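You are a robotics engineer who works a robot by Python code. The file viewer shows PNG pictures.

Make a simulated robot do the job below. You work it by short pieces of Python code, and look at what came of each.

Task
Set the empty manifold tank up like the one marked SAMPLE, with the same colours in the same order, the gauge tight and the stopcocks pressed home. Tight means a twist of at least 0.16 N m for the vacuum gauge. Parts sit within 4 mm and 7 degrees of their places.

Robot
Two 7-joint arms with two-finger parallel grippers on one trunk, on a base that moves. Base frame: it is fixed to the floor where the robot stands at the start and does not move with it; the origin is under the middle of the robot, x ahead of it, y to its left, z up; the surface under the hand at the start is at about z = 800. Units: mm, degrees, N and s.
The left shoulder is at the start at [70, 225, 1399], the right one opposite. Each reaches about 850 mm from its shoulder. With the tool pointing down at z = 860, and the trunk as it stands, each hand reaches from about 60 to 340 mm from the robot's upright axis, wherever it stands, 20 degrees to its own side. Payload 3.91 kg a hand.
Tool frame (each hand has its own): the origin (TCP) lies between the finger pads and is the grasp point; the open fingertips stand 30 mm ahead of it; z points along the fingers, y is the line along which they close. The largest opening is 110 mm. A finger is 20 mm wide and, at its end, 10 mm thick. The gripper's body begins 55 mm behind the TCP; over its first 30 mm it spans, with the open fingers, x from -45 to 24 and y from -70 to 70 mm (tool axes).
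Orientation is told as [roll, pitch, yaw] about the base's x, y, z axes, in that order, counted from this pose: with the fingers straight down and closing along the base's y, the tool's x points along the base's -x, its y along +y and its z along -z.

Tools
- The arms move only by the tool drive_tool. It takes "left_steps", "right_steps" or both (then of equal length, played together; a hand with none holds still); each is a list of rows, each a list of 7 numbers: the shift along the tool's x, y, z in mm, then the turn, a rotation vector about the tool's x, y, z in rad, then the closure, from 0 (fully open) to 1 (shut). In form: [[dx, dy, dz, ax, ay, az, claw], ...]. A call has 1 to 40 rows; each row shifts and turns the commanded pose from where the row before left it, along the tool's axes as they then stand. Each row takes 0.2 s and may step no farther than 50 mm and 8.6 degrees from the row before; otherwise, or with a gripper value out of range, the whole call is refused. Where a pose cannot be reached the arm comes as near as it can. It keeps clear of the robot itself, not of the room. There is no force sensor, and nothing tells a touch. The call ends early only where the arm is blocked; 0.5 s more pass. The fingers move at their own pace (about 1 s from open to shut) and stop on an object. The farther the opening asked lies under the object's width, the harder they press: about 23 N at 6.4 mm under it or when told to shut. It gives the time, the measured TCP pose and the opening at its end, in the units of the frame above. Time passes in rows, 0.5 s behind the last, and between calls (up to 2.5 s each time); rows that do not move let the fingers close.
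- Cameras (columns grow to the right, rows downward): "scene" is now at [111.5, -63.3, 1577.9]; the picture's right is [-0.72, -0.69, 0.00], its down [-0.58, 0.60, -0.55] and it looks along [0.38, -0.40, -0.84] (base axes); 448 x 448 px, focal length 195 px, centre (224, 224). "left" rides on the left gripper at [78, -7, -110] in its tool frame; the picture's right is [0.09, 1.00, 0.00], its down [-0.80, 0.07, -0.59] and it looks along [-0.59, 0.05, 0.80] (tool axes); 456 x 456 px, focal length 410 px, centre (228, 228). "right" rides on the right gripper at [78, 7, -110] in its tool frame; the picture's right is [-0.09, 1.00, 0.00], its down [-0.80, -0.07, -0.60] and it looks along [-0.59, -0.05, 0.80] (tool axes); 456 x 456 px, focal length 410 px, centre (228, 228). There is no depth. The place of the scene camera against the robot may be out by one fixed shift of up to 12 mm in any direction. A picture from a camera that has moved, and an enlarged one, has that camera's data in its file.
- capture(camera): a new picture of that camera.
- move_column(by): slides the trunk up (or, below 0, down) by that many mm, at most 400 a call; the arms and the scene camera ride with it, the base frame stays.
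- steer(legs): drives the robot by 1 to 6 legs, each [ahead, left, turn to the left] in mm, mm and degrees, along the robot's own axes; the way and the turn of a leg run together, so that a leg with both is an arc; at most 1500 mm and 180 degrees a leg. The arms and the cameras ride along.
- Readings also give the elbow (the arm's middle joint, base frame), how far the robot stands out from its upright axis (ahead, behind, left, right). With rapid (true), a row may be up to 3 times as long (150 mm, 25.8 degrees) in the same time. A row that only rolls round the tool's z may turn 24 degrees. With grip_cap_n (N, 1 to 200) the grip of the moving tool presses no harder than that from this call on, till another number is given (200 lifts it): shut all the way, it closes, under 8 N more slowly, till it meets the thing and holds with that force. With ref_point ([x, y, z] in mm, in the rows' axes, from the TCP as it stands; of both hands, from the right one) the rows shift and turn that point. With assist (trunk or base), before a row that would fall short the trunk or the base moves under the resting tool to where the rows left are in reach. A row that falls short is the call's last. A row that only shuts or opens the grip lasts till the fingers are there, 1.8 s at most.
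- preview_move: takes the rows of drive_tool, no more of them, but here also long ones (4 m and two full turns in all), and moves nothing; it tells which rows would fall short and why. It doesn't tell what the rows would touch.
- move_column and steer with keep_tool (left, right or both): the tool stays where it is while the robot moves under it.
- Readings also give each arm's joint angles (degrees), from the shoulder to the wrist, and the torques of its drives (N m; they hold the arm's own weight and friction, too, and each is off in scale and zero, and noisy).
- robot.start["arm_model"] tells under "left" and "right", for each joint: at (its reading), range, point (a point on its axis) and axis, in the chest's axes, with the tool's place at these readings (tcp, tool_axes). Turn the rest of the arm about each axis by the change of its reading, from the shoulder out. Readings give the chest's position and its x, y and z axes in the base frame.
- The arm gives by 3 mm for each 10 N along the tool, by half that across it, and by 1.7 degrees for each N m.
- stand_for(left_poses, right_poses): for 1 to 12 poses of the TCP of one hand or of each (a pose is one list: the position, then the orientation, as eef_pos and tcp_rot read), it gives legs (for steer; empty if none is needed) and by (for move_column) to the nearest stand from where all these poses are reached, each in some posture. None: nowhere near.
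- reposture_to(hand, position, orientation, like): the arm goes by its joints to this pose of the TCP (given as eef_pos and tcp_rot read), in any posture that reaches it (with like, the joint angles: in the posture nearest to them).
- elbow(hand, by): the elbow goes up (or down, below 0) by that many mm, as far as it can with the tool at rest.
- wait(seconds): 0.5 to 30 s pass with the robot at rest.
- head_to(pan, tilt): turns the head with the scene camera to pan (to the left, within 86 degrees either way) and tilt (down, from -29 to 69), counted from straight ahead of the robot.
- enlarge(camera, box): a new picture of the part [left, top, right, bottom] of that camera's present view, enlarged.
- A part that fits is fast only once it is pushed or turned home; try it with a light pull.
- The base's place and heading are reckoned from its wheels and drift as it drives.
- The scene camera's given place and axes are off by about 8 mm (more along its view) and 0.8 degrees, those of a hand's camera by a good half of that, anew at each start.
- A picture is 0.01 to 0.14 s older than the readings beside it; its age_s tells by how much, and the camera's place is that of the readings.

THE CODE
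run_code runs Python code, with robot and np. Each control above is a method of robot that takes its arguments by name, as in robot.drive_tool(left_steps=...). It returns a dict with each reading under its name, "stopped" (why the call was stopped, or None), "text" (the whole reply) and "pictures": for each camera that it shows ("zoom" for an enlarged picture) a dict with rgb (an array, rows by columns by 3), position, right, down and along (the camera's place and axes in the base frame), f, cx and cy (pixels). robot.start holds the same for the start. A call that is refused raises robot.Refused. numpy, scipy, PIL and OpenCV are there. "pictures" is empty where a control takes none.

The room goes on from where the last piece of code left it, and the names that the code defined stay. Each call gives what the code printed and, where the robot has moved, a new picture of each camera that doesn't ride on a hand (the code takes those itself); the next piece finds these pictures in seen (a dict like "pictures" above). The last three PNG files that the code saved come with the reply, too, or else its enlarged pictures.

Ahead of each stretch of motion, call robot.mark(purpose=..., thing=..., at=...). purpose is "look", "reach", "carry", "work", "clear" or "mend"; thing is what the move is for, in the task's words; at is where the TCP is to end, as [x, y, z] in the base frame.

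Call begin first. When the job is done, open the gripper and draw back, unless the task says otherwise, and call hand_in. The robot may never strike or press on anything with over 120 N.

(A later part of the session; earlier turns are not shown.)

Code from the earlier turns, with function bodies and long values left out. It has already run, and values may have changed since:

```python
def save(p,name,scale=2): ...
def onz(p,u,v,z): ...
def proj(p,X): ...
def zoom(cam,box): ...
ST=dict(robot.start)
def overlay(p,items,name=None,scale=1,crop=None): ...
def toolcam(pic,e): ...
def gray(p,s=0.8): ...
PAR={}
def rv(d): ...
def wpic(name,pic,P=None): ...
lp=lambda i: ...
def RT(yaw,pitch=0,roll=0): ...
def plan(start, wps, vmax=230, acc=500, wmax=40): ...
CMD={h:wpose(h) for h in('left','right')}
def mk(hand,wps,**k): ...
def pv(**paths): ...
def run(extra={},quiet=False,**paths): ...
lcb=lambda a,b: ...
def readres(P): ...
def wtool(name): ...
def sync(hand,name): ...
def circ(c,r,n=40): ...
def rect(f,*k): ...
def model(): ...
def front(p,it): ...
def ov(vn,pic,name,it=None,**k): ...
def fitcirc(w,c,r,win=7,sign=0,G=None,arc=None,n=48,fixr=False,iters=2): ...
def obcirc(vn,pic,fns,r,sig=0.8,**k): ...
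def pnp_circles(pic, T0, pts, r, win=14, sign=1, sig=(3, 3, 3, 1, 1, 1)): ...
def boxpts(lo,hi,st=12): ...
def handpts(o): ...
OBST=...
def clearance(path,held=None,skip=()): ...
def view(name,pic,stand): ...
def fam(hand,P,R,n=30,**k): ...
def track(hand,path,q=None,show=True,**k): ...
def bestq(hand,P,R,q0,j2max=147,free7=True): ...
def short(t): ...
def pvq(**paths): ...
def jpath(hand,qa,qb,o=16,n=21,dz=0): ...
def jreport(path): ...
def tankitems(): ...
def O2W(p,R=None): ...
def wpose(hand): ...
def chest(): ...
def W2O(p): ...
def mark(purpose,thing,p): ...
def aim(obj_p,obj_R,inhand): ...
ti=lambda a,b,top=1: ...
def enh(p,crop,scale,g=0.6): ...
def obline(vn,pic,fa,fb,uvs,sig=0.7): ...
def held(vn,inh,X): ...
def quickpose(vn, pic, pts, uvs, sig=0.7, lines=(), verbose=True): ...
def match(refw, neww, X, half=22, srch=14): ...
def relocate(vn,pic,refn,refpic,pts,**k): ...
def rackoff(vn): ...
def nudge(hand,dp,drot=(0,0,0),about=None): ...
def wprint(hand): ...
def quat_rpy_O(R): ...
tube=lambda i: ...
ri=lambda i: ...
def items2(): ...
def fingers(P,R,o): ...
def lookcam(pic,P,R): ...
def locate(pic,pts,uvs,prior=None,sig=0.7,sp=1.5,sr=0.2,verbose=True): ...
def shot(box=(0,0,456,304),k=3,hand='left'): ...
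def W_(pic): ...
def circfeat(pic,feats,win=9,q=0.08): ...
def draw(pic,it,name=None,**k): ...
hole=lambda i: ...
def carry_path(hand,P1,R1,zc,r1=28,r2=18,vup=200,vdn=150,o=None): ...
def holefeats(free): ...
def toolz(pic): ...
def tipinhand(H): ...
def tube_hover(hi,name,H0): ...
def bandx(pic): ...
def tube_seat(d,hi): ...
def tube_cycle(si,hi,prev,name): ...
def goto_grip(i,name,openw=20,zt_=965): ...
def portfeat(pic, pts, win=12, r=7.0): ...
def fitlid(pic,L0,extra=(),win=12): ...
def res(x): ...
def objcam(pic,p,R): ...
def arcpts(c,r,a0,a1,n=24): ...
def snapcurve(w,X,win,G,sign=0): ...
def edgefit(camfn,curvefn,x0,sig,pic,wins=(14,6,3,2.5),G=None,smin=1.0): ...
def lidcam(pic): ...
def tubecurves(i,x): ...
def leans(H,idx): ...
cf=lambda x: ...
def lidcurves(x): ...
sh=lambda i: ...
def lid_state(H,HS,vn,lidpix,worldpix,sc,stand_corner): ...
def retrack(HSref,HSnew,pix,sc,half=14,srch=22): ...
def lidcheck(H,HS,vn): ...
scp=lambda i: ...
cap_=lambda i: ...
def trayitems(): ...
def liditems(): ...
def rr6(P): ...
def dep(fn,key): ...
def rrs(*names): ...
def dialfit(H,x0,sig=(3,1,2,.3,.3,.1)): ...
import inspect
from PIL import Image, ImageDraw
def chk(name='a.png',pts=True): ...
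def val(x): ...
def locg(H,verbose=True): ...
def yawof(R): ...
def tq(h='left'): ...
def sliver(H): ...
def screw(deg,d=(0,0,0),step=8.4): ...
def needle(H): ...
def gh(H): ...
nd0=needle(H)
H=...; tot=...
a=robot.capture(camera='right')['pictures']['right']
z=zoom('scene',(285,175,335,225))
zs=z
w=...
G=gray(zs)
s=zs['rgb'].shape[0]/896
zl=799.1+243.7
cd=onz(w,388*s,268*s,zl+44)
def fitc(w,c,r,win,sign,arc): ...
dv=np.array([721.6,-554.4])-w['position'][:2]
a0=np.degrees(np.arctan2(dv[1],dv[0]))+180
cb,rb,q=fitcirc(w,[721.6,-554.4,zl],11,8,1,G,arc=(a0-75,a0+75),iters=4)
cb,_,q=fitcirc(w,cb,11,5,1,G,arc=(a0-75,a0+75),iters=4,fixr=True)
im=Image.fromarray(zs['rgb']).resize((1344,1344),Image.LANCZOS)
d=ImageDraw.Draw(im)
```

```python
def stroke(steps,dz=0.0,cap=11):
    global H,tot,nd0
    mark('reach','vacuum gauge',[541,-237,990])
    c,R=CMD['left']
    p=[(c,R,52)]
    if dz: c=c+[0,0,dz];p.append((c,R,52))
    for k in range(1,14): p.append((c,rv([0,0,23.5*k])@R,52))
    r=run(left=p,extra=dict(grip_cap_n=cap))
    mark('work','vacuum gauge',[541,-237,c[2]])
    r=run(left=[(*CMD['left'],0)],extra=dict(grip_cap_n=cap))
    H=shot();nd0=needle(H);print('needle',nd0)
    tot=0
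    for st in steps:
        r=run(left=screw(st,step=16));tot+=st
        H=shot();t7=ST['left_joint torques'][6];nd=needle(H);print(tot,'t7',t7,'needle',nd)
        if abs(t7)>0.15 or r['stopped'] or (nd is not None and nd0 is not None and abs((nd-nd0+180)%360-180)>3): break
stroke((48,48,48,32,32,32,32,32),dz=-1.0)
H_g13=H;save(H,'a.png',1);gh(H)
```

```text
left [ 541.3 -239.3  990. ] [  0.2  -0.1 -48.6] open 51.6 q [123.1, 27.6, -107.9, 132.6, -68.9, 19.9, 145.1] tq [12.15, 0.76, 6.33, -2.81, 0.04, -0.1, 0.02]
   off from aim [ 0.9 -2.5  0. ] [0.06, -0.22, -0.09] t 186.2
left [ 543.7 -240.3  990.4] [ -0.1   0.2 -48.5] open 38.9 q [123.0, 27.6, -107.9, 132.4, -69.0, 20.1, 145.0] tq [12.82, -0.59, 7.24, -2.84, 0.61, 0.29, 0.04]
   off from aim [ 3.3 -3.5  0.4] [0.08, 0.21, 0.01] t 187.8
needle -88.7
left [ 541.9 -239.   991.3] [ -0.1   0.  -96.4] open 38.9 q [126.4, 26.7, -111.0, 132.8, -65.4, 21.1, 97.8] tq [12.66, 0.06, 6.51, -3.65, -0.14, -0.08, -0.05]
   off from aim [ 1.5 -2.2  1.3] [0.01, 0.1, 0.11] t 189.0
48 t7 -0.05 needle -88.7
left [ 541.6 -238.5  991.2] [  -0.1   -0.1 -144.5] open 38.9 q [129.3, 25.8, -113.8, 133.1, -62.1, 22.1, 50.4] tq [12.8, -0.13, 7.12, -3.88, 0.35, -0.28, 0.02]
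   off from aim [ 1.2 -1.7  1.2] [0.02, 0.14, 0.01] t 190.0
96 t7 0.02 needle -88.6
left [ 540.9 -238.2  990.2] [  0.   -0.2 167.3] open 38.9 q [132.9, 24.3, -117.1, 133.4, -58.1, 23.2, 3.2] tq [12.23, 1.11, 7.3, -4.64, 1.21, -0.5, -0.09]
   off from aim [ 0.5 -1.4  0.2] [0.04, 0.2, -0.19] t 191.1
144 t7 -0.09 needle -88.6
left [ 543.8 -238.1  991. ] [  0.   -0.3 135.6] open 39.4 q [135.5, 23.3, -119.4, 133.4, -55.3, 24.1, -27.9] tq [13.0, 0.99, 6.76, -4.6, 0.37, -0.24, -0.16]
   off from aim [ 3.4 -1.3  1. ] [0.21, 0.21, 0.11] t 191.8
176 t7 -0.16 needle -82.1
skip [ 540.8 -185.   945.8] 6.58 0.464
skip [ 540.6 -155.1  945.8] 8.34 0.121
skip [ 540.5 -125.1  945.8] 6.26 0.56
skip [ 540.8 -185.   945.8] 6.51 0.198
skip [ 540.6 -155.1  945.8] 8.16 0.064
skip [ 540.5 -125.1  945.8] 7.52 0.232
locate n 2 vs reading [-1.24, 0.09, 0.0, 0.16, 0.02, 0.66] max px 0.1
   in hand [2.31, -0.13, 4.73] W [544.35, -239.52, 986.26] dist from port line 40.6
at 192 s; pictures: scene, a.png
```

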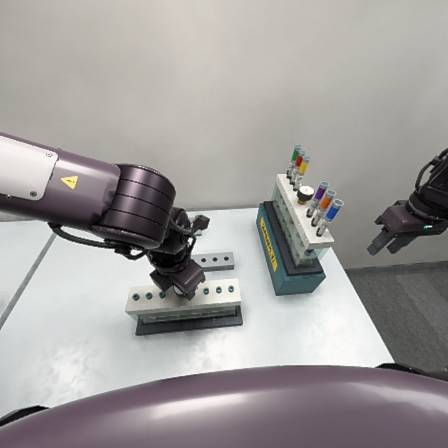

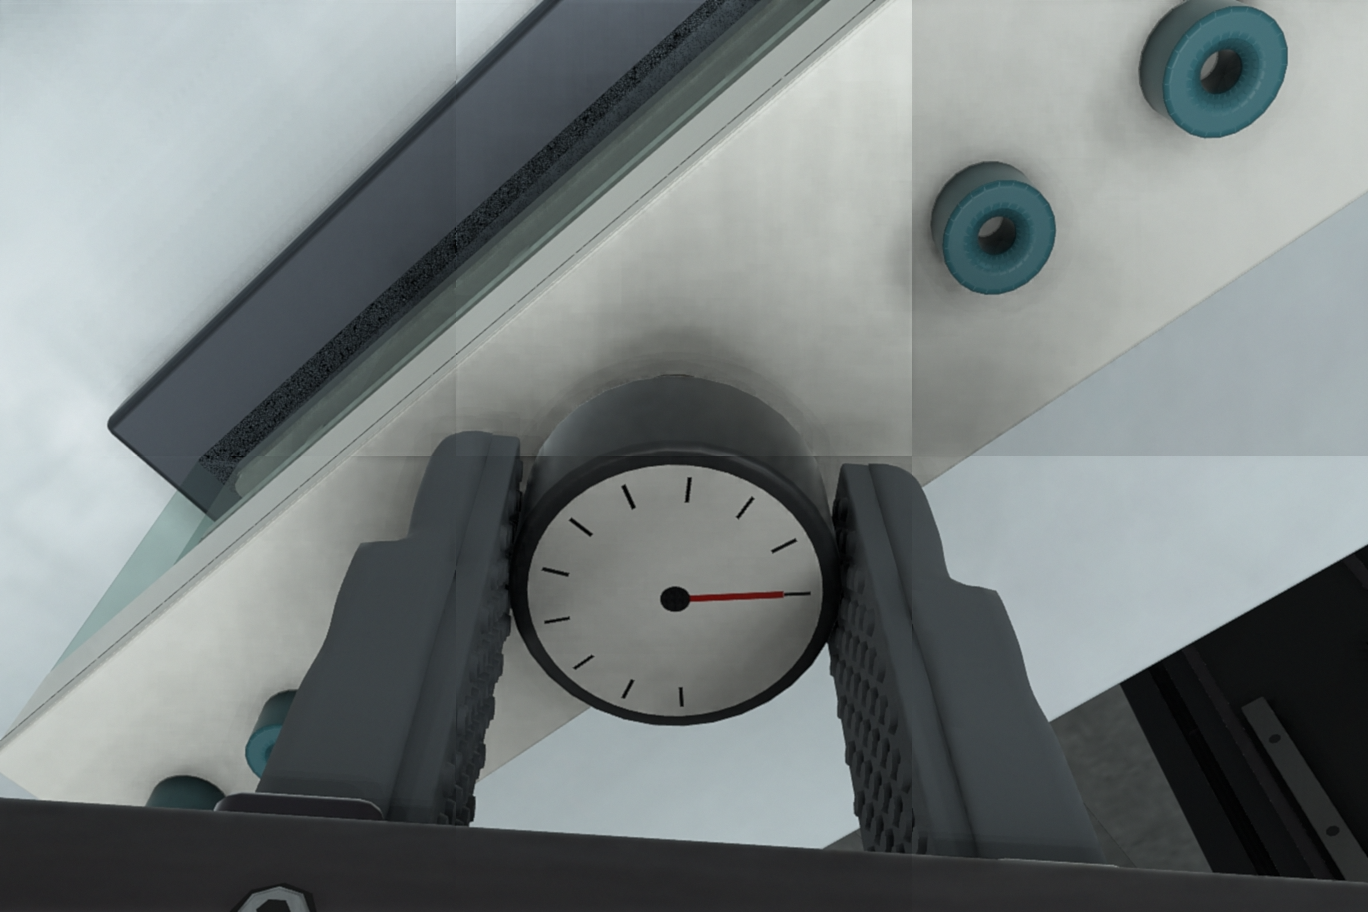

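```python
ndp=needle(H)
p=[(*CMD['left'],0),(*CMD['left'],0)]+screw(10,step=5)
r=run(left=p,extra=dict(grip_cap_n=200))
H=shot();t7=ST['left_joint torques'][6];nd=needle(H);print('t7',t7,'needle',ndp,nd)
T=[]
for k in range(6):
    rr=robot.capture(camera='left');T.append(rr.get('left_joint torques',[None]*7)[6])
print(T)
save(H,'a.png',1)
```

```text
left [ 543.5 -238.   990.9] [ -0.2   0.  126.4] open 38.8 q [136.6, 22.6, -120.7, 133.7, -53.6, 23.9, -36.9] tq [12.75, 1.2, 5.98, -4.4, 0.39, -0.18, -0.34]
   off from aim [ 3.1 -1.2  0.9] [0.12, -0.16, 0.91] t 193.0
t7 -0.34 needle -82.1 -79.3
[None, None, None, None, None, None]
at 193 s; pictures: scene, a.png
```

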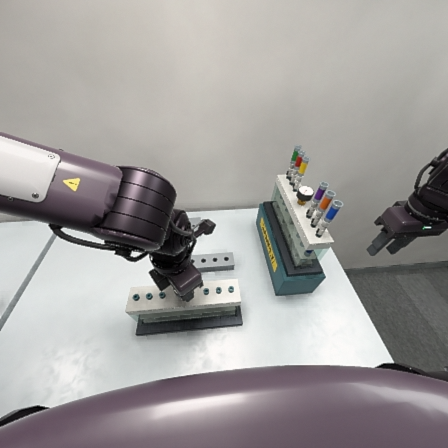

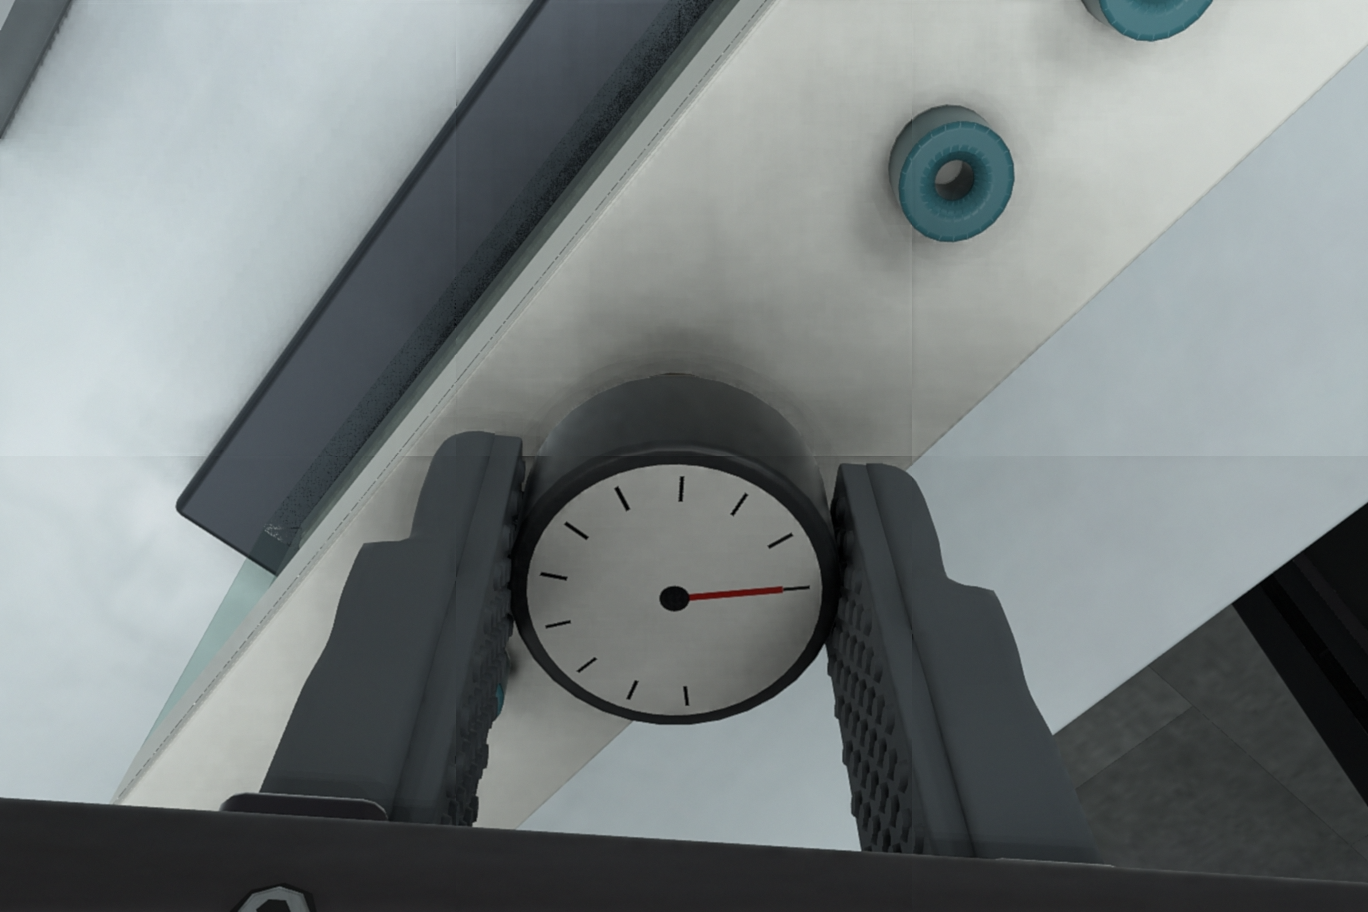

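```python
H_g14=H
w=W_(H);G=gray(H)
P,U=portfeat(H,[lp(2)(PAR)],win=22);print(U,proj(w,lp(2)(PAR)))
locate(H,P,U)
draw(H,liditems(),'a.png')
a=robot.capture(camera='scene')['pictures']['scene']
z=zoom('scene',(120,240,260,340));ov('S18',z,'b.png',liditems(),scale=2) if False else None
w=wpic('S18',z);im=Image.fromarray(z['rgb']).resize((z['rgb'].shape[1]*3,z['rgb'].shape[0]*3),Image.LANCZOS);d=ImageDraw.Draw(im)
for X,col in liditems():
    u=proj(w,np.array(X))*3;d.line([tuple(q) for q in u]+[tuple(u[0])],fill=col)
im.save('b.png')
```

```text
[array([956.7, 183.9])] [[964.6 193.1]]
locate n 1 vs reading [-1.37, 0.05, 0.41, -0.01, 0.02, -0.02] max px 0.0
at 193 s; pictures: a.png, b.png
```

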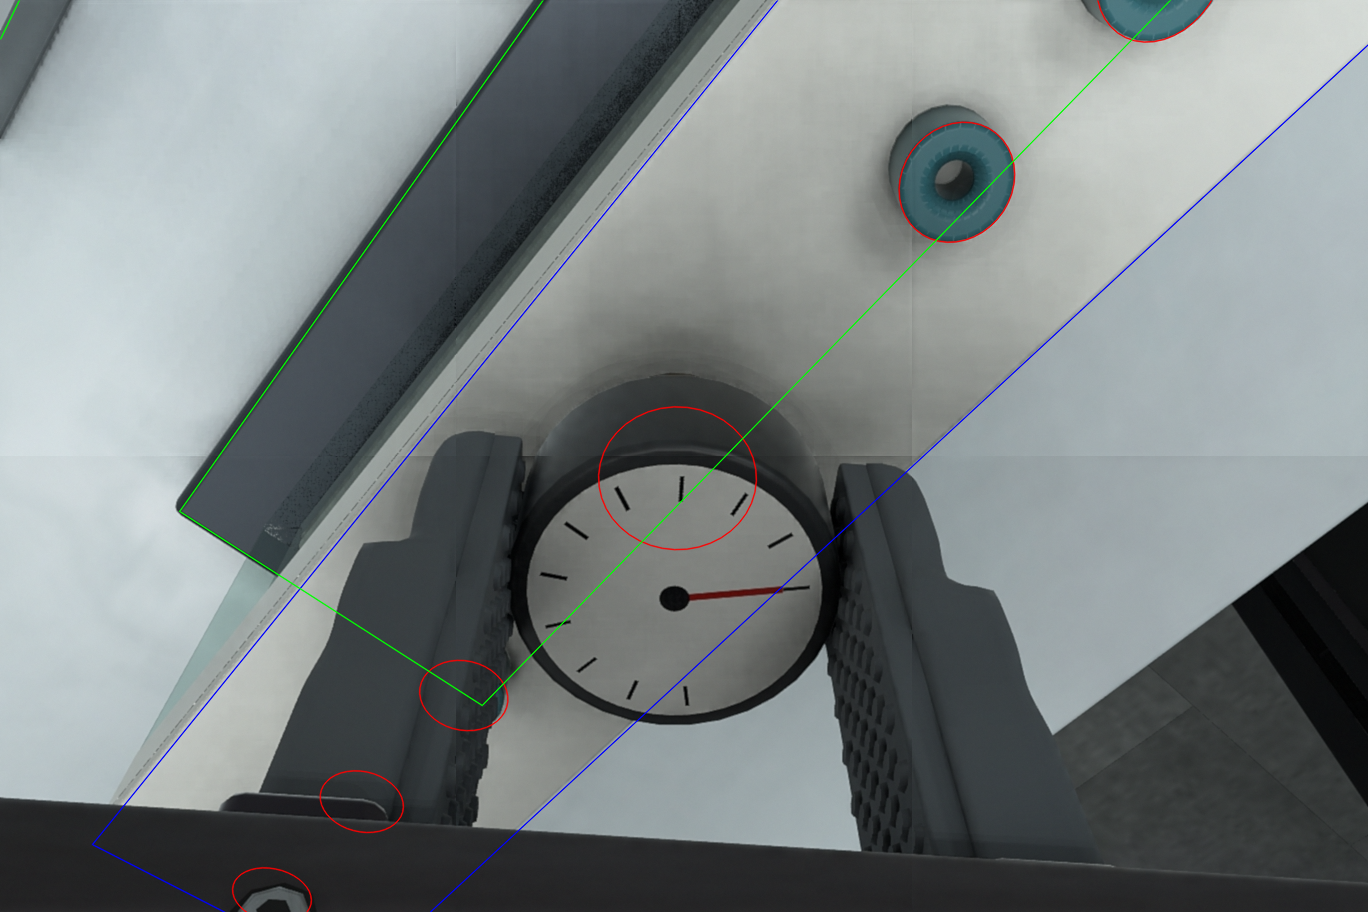

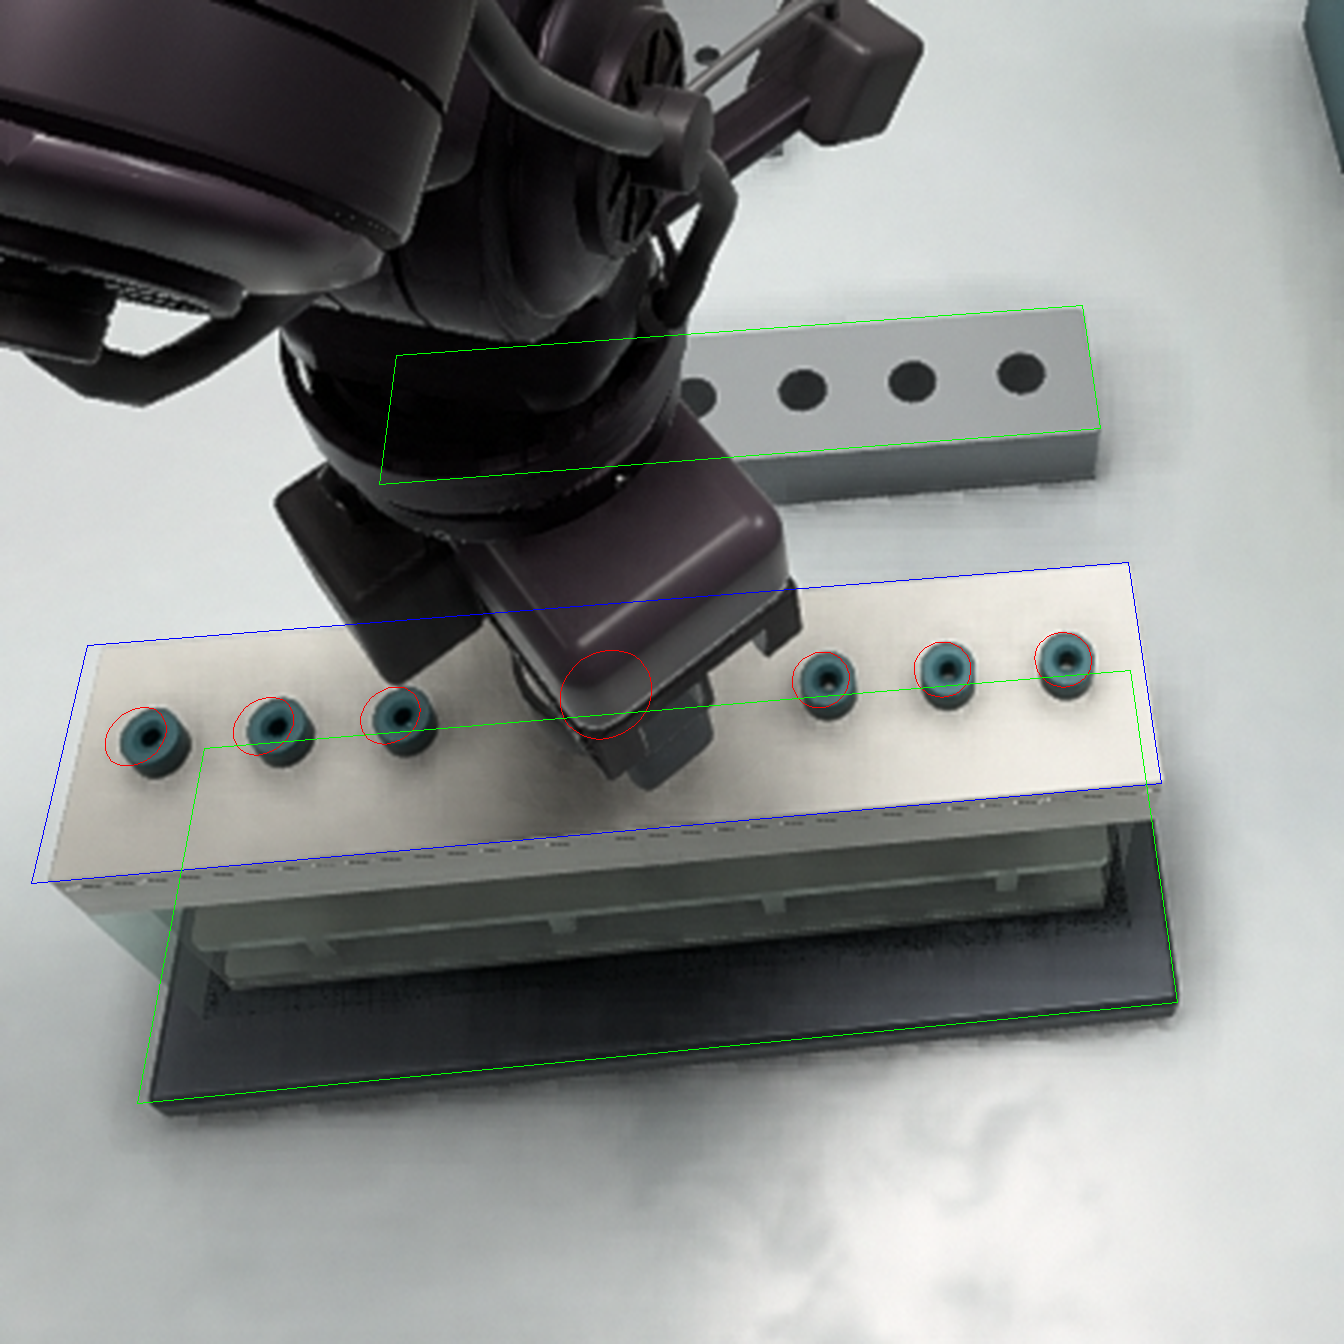

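```python
tc=toolcam(H_g14,PAR['m_left'])
def onx(w,u,v,x):
    d=w['along']+w['right']*(u-w['cx'])/w['f']+w['down']*(v-w['cy'])/w['f'];return w['position']+d*(x-w['position'][0])/d[0]
for uv in [(522,437),(470,432),(445,440),(428,475),(412,540),(365,545),(345,600),(325,670),(262,792),(836,465),(880,464),(915,482),(945,578),(992,591),(1025,690),(1100,862)]:
    print(uv,onx(tc,*uv,9.5).round(1),onx(tc,*uv,6).round(1))
print([scp(i) for i in range(6)],[lp(i)(PAR) for i in range(6)])
print(OBST if len(str(OBST))<2500 else list(OBST))
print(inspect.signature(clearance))
```

```text
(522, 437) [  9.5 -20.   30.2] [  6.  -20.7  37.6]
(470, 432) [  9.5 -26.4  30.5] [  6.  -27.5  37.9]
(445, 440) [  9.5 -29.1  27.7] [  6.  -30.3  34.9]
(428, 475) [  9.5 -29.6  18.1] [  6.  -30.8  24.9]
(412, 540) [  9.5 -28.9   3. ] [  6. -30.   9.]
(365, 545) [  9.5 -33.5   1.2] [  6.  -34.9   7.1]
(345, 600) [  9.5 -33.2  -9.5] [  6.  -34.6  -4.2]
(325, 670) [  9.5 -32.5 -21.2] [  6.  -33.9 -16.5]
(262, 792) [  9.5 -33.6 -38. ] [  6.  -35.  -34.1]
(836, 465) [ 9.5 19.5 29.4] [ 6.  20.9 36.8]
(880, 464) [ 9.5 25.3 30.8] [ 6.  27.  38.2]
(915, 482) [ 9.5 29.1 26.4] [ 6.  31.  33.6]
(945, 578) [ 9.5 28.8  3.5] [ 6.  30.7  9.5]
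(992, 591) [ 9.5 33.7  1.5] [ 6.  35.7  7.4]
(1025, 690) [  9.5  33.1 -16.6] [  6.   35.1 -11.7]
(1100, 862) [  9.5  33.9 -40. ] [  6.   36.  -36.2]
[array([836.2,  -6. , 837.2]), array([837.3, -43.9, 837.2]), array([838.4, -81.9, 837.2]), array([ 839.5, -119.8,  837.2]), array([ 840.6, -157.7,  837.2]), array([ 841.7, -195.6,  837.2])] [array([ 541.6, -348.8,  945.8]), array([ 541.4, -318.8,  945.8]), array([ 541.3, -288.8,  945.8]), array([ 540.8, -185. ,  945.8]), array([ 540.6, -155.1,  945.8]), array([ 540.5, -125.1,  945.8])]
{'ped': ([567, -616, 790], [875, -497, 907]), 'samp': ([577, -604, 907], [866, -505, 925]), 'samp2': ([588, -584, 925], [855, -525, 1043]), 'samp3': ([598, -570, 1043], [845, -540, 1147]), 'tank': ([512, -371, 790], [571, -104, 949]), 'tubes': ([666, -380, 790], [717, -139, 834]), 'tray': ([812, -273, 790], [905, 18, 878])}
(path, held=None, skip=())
at 193 s; pictures: none, as the robot has not moved
```

```python
RS=RT(181.6)
P0,R0=CMD['left']
g=scp(5)+[0,0,12.0]
p0=[(P0,R0,52)]
p1=plan((P0,R0,52),[dict(p=P0+[0,0,45],r=20,v=200),dict(p=[g[0]-6,g[1],930],R=RS,o=30,r=45),dict(p=g+[0,0,32],v=150)],vmax=260,wmax=42)
print(len(p1),clearance(p1,skip=('tank','tray')));t=pv(left=p0+p1)
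assert 'every row' in t
mark('clear','vacuum gauge',P0+[0,0,45])
r=run(left=p0,quiet=True)
mark('reach','stopcock',g)
r=run(left=p1)
H=shot();H_s0=H
draw(H,trayitems(),'a.png')
```

```text
{'ped': 232, 'samp': 230, 'samp2': 187, 'samp3': 197, 'tubes': 99}
12 None
13 rows: every row is in reach
left [ 845.2 -198.1  883.2] [  -0.1   -0.1 -178.4] open 29.5 q [99.9, 5.3, -128.1, 52.6, -64.8, 29.8, -38.0] tq [21.78, 0.13, 4.6, -4.37, -0.09, 0.05, -0.04]
   off from aim [ 3.5 -2.5  2. ] [0.1, 0.1, 0.01] t 197.0
at 197 s; pictures: scene, a.png
```

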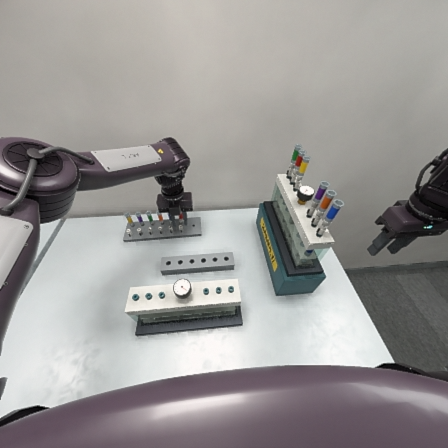

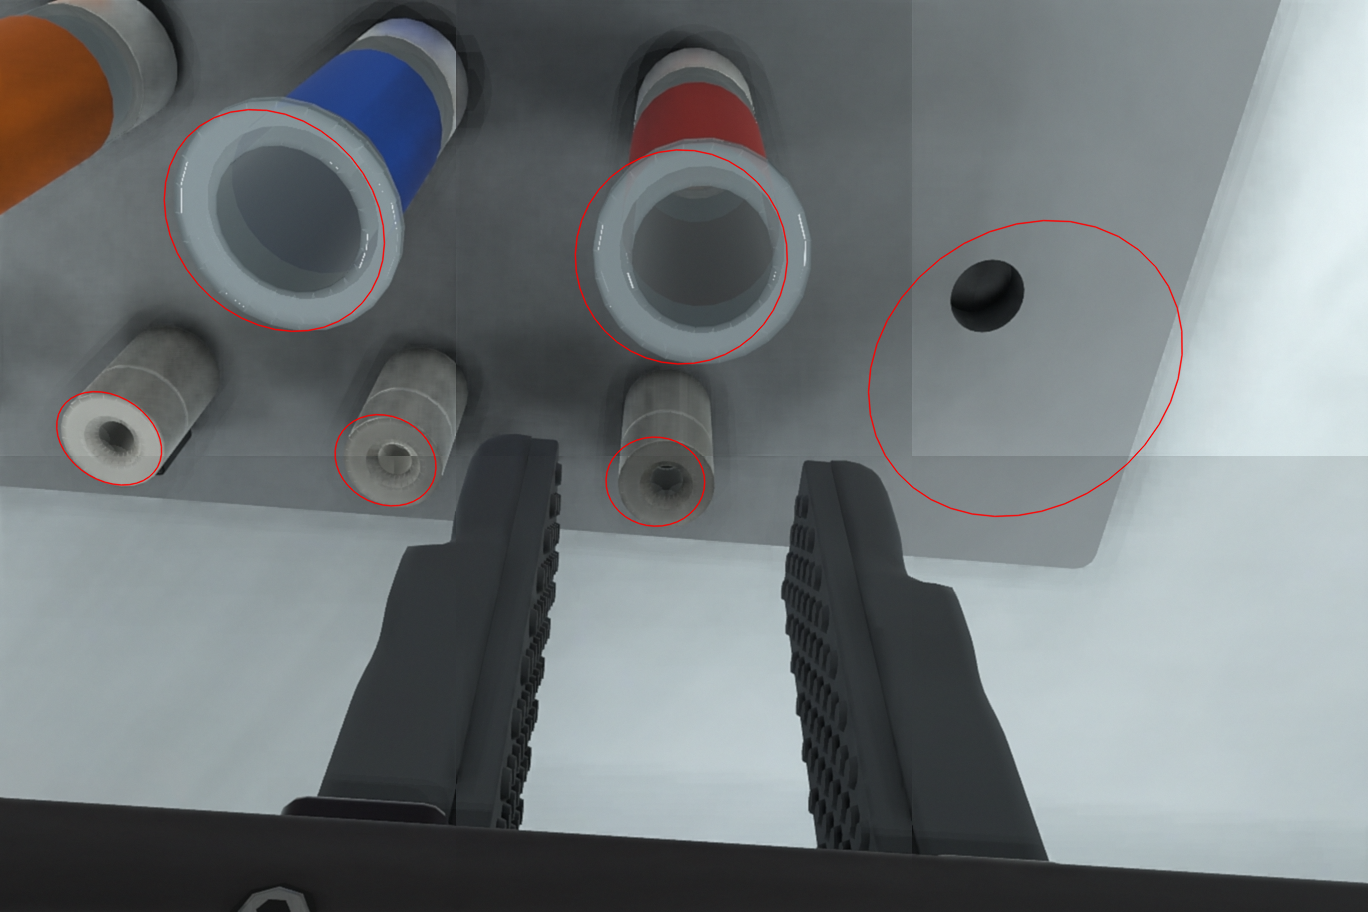

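```python
w=W_(H);G=gray(H)
pts=[];uvs=[]
for i,uv in [(5,(667,481)),(4,(395,460)),(3,(112,438))]:
    c=onz(w,*uv,837.2);dv=c-w['position'];a=np.degrees(np.arctan2(dv[1],dv[0]))
    c2,r,q=fitcirc(w,c,7,6,0,G,arc=(a-85,a+85),iters=3);print(i,c.round(2).tolist(),c2.round(2).tolist(),round(r,2),round(q,3),scp(i))
    pts.append(scp(i));uvs.append(proj(w,c2)[0])
locate(H,pts,uvs);print(H['w'][0],CMD['left'][0])
z=zoom('scene',(120,200,195,250));save(z,'b.png',3)
Image.fromarray(np.clip(H['rgb'][320:560,30:760]*1.4,0,255).astype(np.uint8)).resize((1460,480),Image.LANCZOS).save('a.png')
```

```text
5 [842.11, -197.19, 837.2] [841.48, -197.17, 837.2] 6.88 0.036 [ 841.7 -195.6  837.2]
4 [840.93, -158.97, 837.2] [839.93, -158.63, 837.2] 6.47 0.028 [ 840.6 -157.7  837.2]
3 [839.75, -120.15, 837.2] [839.21, -120.16, 837.2] 6.83 0.012 [ 839.5 -119.8  837.2]
locate n 3 vs reading [-0.91, 1.47, -2.37, -0.03, 0.01, -0.01] max px 2.0
[ 844.2 -196.6  880.8] [ 841.7 -195.6  881.2]
at 197 s; pictures: b.png, a.png
```

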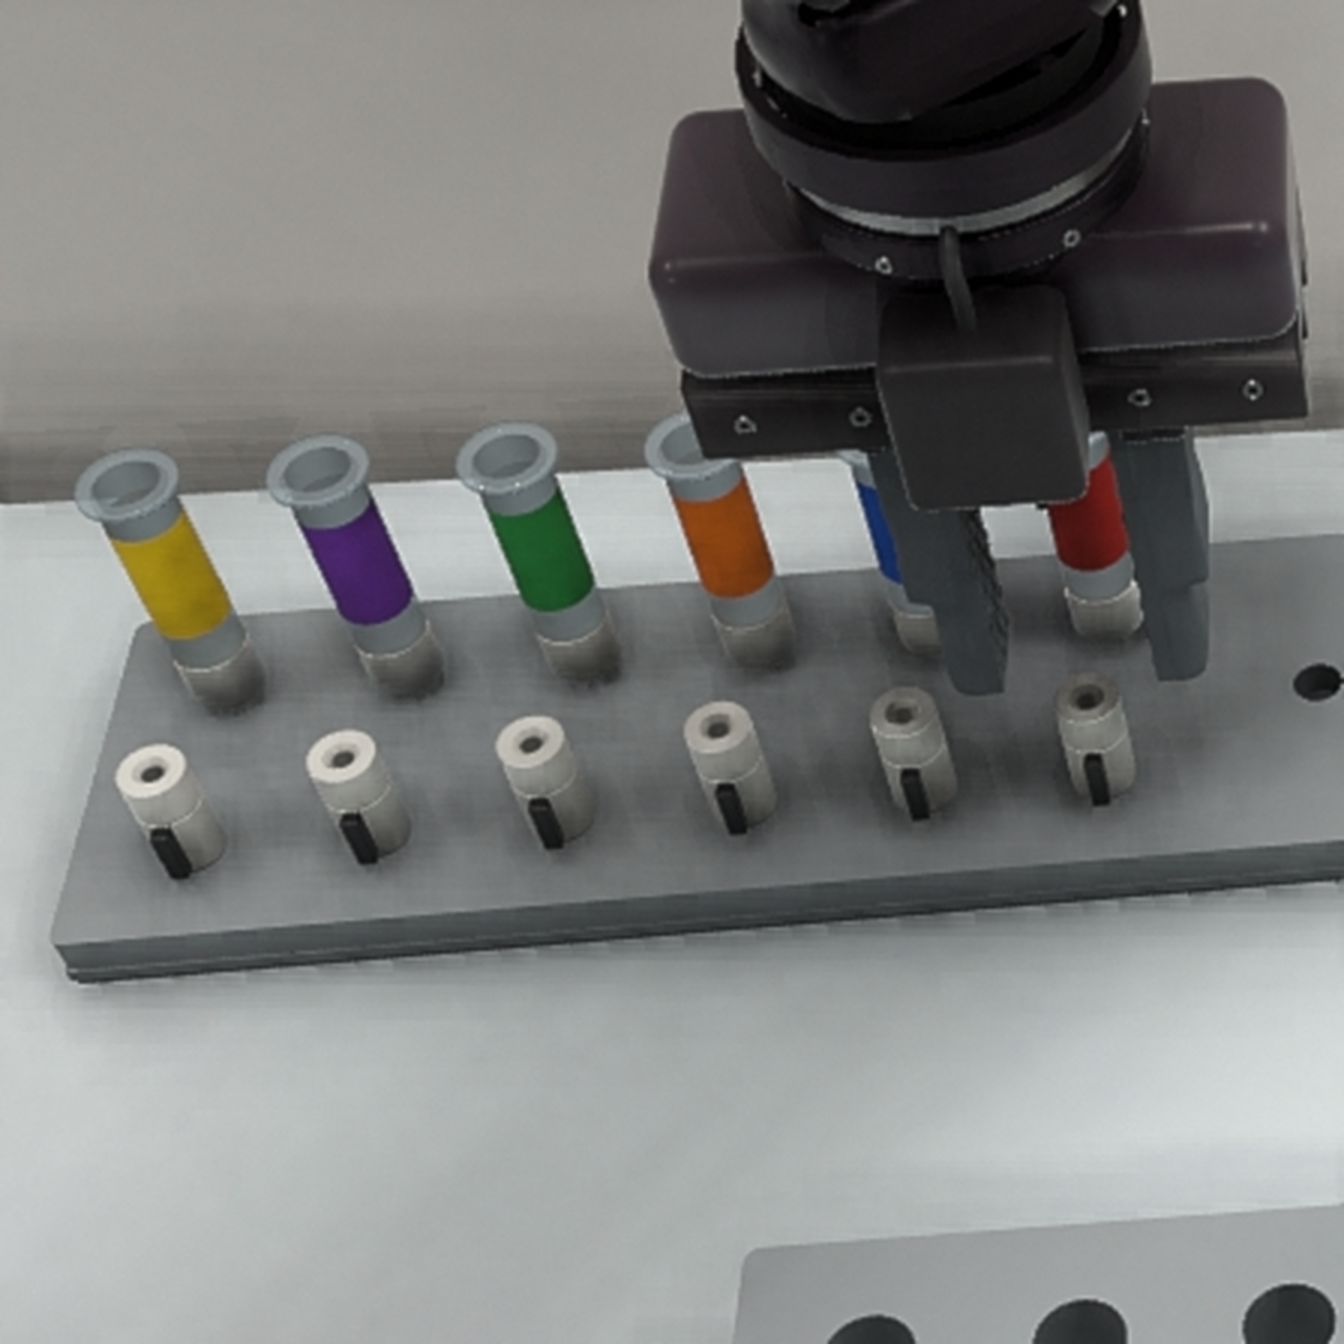

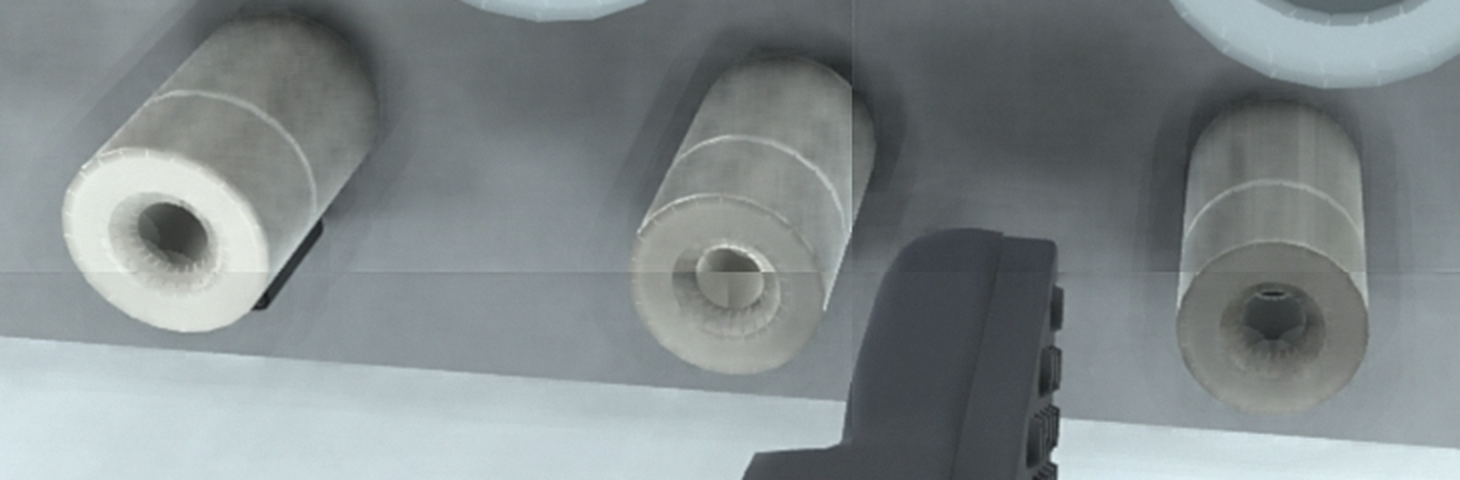

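```python
g=np.array([839.5,-194.8,847.8])
p=mk('left',[dict(p=g+[0,0,20],v=120),dict(p=g,v=120)]);p.append((*p[-1][:2],0))
r=run(left=p)
H=shot();H_s1=H
draw(H,trayitems(),'a.png')
```

```text
left [ 840.6 -196.5  849. ] [  -0.1    0.3 -178.5] open 12.9 q [96.3, 5.5, -128.2, 52.3, -61.9, 26.8, -37.1] tq [22.48, -0.43, 4.94, -4.01, 0.02, 0.01, -0.02]
   off from aim [ 1.1 -1.7  1.2] [0.11, -0.3, -0.09] t 198.8
at 199 s; pictures: scene, a.png
```

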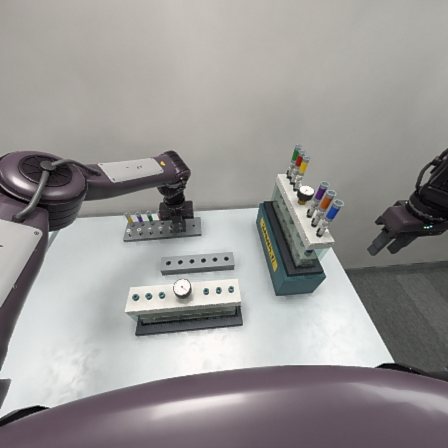

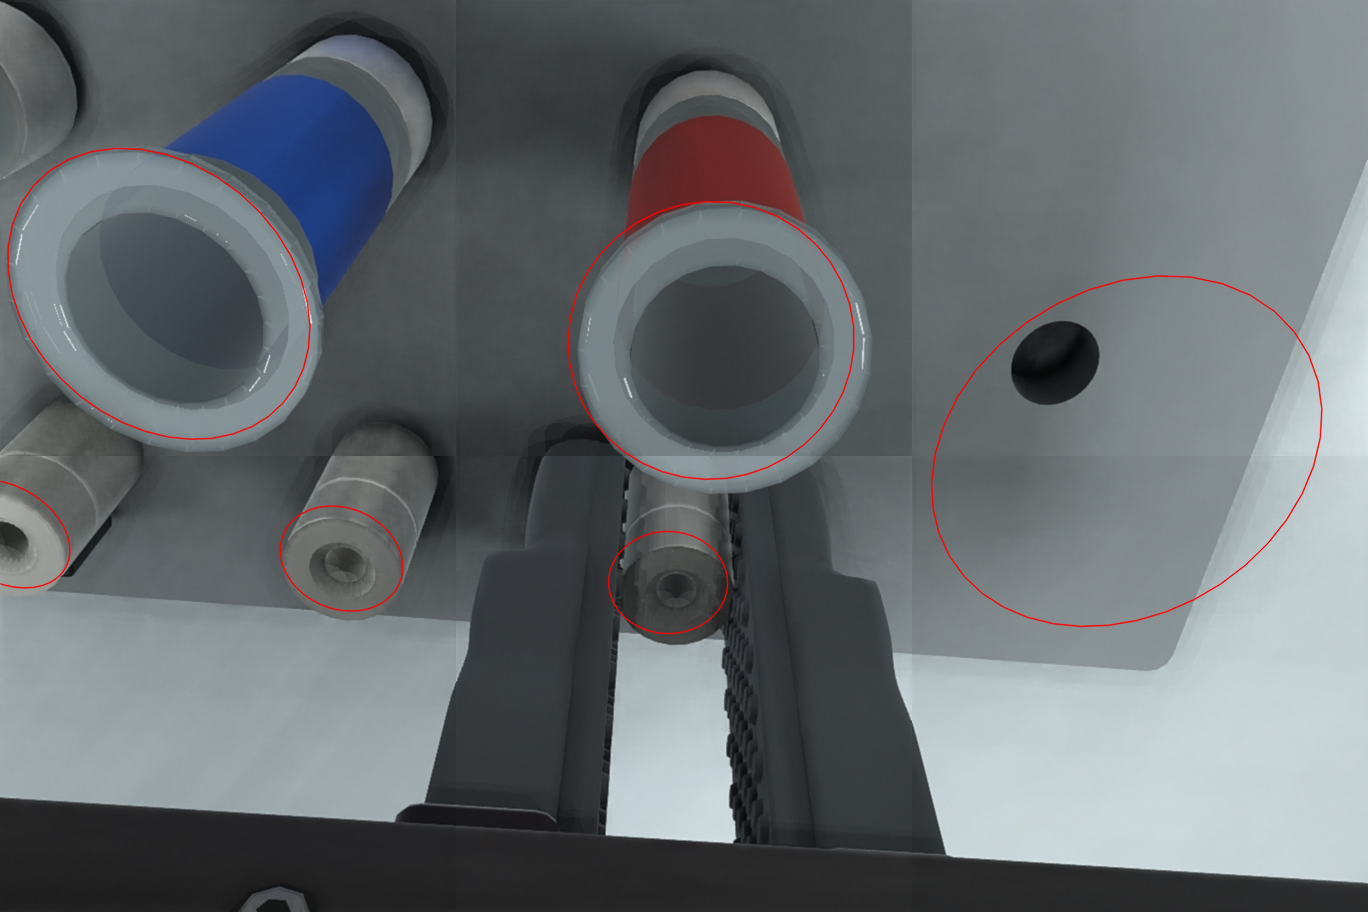

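```python
RL=RT(180.3)
def sc_to_port(j,zh=999.0,inh=(0,0),bias=(1.0,-0.5)):
    P0,R0=CMD['left'];X=lp(j)(PAR);h=np.array([X[0]-inh[0]-bias[0],X[1]-inh[1]-bias[1],zh])
    u=(P0-h)*[1,1,0];u/=np.linalg.norm(u)
    return mk('left',[dict(p=P0+[0,0,75],r=50,v=200),dict(p=h+u*70+[0,0,22],r=40,R=RL),dict(p=h+[0,0,16],r=12),dict(p=h,v=80)],vmax=260)
tz=toolz(H)
for z in (9,10.3,11.5): print(z,fitcirc(tz,onz(tz,676,594,-z),6.7,6,1,gray(H),arc=(110,250),iters=3),onz(tz,676,590,-z))
p=sc_to_port(0);print(len(p));t=pv(left=p);assert 'every row' in t
print(np.array([q[0] for q in p]))
mark('carry','stopcock',lp(0)(PAR)+[0,0,36])
r=run(left=p)
H=shot();H_s2=H
draw(H,liditems(),'a.png')
z=zoom('scene',(205,255,265,310));save(z,'b.png',2)
```

```text
9 (array([ 1. , -0.1, -9. ]), np.float64(6.703509857469984), 0.016043036763067064) [ 2.  0. -9.]
10.3 (array([  0.2,  -0.2, -10.3]), np.float64(6.776356585047403), 0.01388835108089026) [  1.2  -0.  -10.3]
11.5 (array([ -0.5,  -0.2, -11.5]), np.float64(6.844442853563466), 0.013864975778291821) [  0.5  -0.1 -11.5]
12
12 rows: every row is in reach
[[ 839.5 -194.8  857.5]
 [ 838.9 -195.1  884.6]
 [ 826.2 -201.6  918.8]
 [ 791.5 -219.4  942.7]
 [ 750.9 -240.3  959.5]
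 [ 710.4 -261.1  976.4]
 [ 669.8 -281.9  993.2]
 [ 629.1 -302.8 1009.9]
 [ 587.1 -324.4 1018.5]
 [ 555.3 -340.7 1016.4]
 [ 541.2 -347.9 1008.3]
 [ 540.6 -348.3  999. ]]
left [ 544.3 -348.6 1001.1] [   0.3    0.1 -179.4] open 12.9 q [121.8, 6.8, -102.7, 117.1, -67.2, 23.9, 21.7] tq [13.2, 3.68, 7.06, -3.6, 0.08, -0.11, -0.06]
   off from aim [ 3.8 -0.4  2.1] [-0.3, -0.1, 0.31] t 201.6
at 202 s; pictures: scene, a.png, b.png
```

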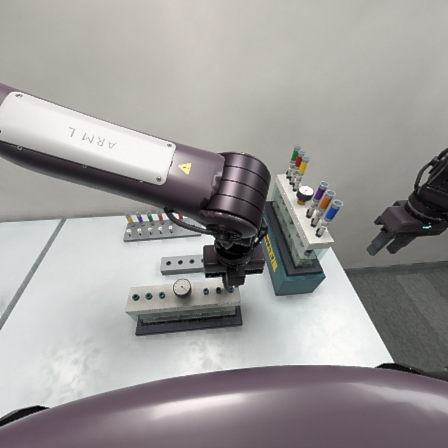

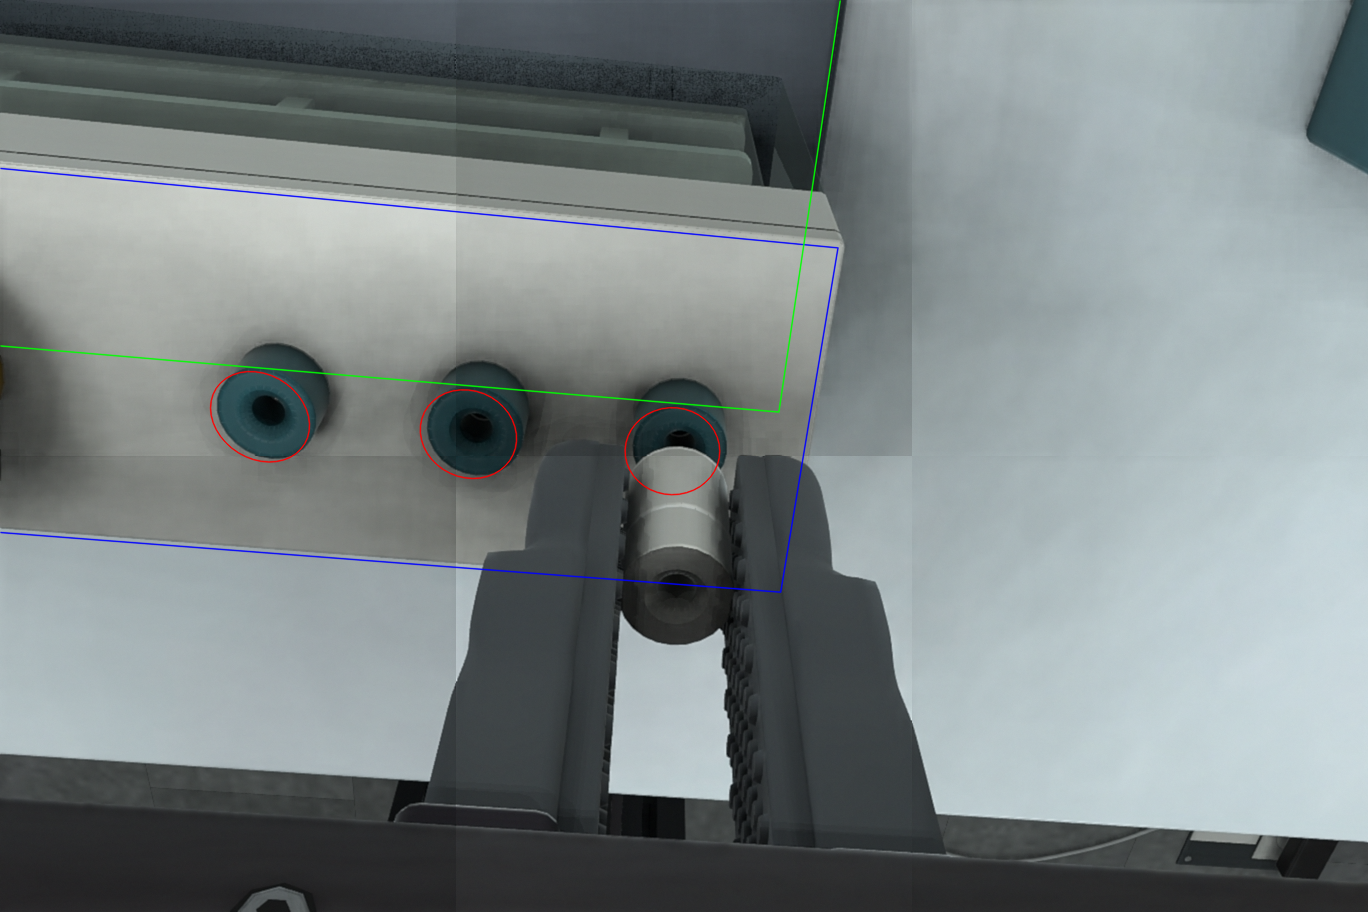

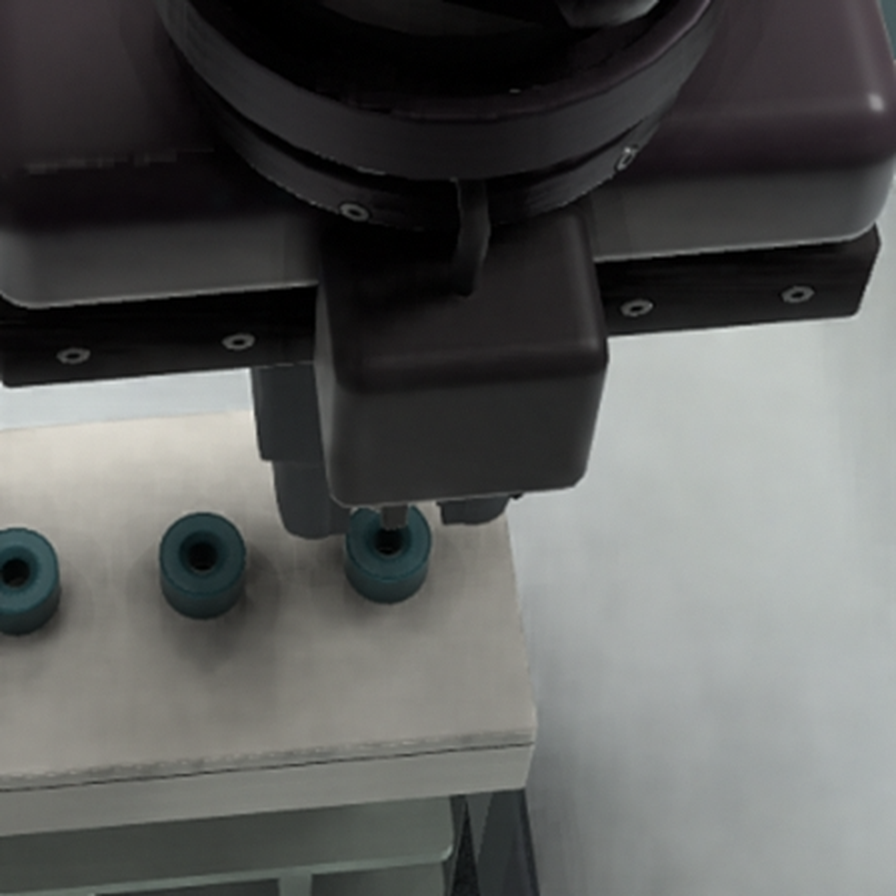

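```python
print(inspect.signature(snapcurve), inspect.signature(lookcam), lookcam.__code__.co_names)
def posecam(H,x):
    P,R=H['w0'];d=dict(H);d['w']=(P+x[:3],rv(x[3:6])@R);return W_(d)
def occl(H,uv,o):
    # True where the fingers / held part / gripper body may cover the picture
    tc=toolcam(H,PAR['m_left']);import cv2
    m=np.zeros(H['rgb'].shape[:2],np.uint8);h=o/2
    for (y0,y1,z0,z1) in [(h-1,h+11,0,31),(h-1,h+16,-55,4),(-h-11,-h+1,0,31),(-h-16,-h+1,-55,4)]+HELDBOX:
        X=np.array([[x,y,z] for x in(-11,11 if (y0*y1>0) else 9) for y in(y0,y1) for z in(z0,z1)],float)
        cv2.fillConvexPoly(m,cv2.convexHull(proj(tc,X).astype(np.int32)),1)
    m[790:]=1
    u=np.clip(uv.astype(int),0,[m.shape[1]-1,m.shape[0]-1]);return m[u[:,1],u[:,0]]>0
HELDBOX=[(-8,8,8,37)]
def loclid(H,empty,show=None,sig=(2,2,2,.15,.15,.3),wins=(18,8,4,3)):
    w=posecam(H,np.zeros(6));C=[];o=ST['left_opening']
    for i in range(6):
        X=lp(i)(PAR);dv=X-w['position'];a=np.degrees(np.arctan2(dv[1],dv[0]))
        cs=[arcpts([X[0],X[1],935.8],7,a+180-70,a+180+70,20)]
        if i in empty: cs.append(arcpts(X,7,a-80,a+80,20))
        for c in cs:
            uv=proj(w,c);ok=~occl(H,uv,o)&(uv[:,0]>20)&(uv[:,0]<1348)&(uv[:,1]>20)
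            if ok.sum()>=12: C.append((c[ok],1))
    x,sd=edgefit(lambda x:posecam(H,x),lambda x:C,np.zeros(6),np.array(sig),H,wins=wins)
    P,R=H['w0'];H['w']=(P+x[:3],rv(x[3:6])@R);print('  vs reading',x.round(2).tolist(),'sd',sd[:3].round(2).tolist(),'hand',H['w'][0].round(2).tolist())
    if show: 
        im=Image.fromarray(H['rgb']);d=ImageDraw.Draw(im);w=W_(H)
        for c,_ in C:
            for u in proj(w,c): d.ellipse([u[0]-1,u[1]-1,u[0]+1,u[1]+1],fill=(255,0,0))
        im.save(show)
    return H['w']
P_,R_=loclid(H,set(range(6)),'a.png')
tz=toolz(H);G=gray(H)
for z in (35,35.7,36.5): print(z,fitcirc(tz,[0.3,-0.2,-z],7,8,-1,G,arc=(-60,60),iters=3))
for z in (9.5,10.3,11): print(z,fitcirc(tz,[0.3,-0.2,-z],6.75,6,1,G,arc=(120,240),iters=3))
```

```text
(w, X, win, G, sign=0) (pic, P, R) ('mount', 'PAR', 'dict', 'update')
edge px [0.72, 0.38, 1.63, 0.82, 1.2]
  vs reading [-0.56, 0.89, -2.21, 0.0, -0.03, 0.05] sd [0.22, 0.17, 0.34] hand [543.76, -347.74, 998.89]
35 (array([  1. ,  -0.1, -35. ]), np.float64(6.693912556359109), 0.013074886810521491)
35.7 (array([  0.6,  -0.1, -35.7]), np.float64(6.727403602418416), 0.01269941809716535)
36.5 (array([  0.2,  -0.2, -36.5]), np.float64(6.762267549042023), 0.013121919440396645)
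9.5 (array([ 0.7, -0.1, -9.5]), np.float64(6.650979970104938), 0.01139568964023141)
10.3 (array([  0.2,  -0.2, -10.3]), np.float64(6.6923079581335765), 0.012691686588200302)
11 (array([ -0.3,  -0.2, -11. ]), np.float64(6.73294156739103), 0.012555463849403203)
at 202 s; pictures: a.png
```

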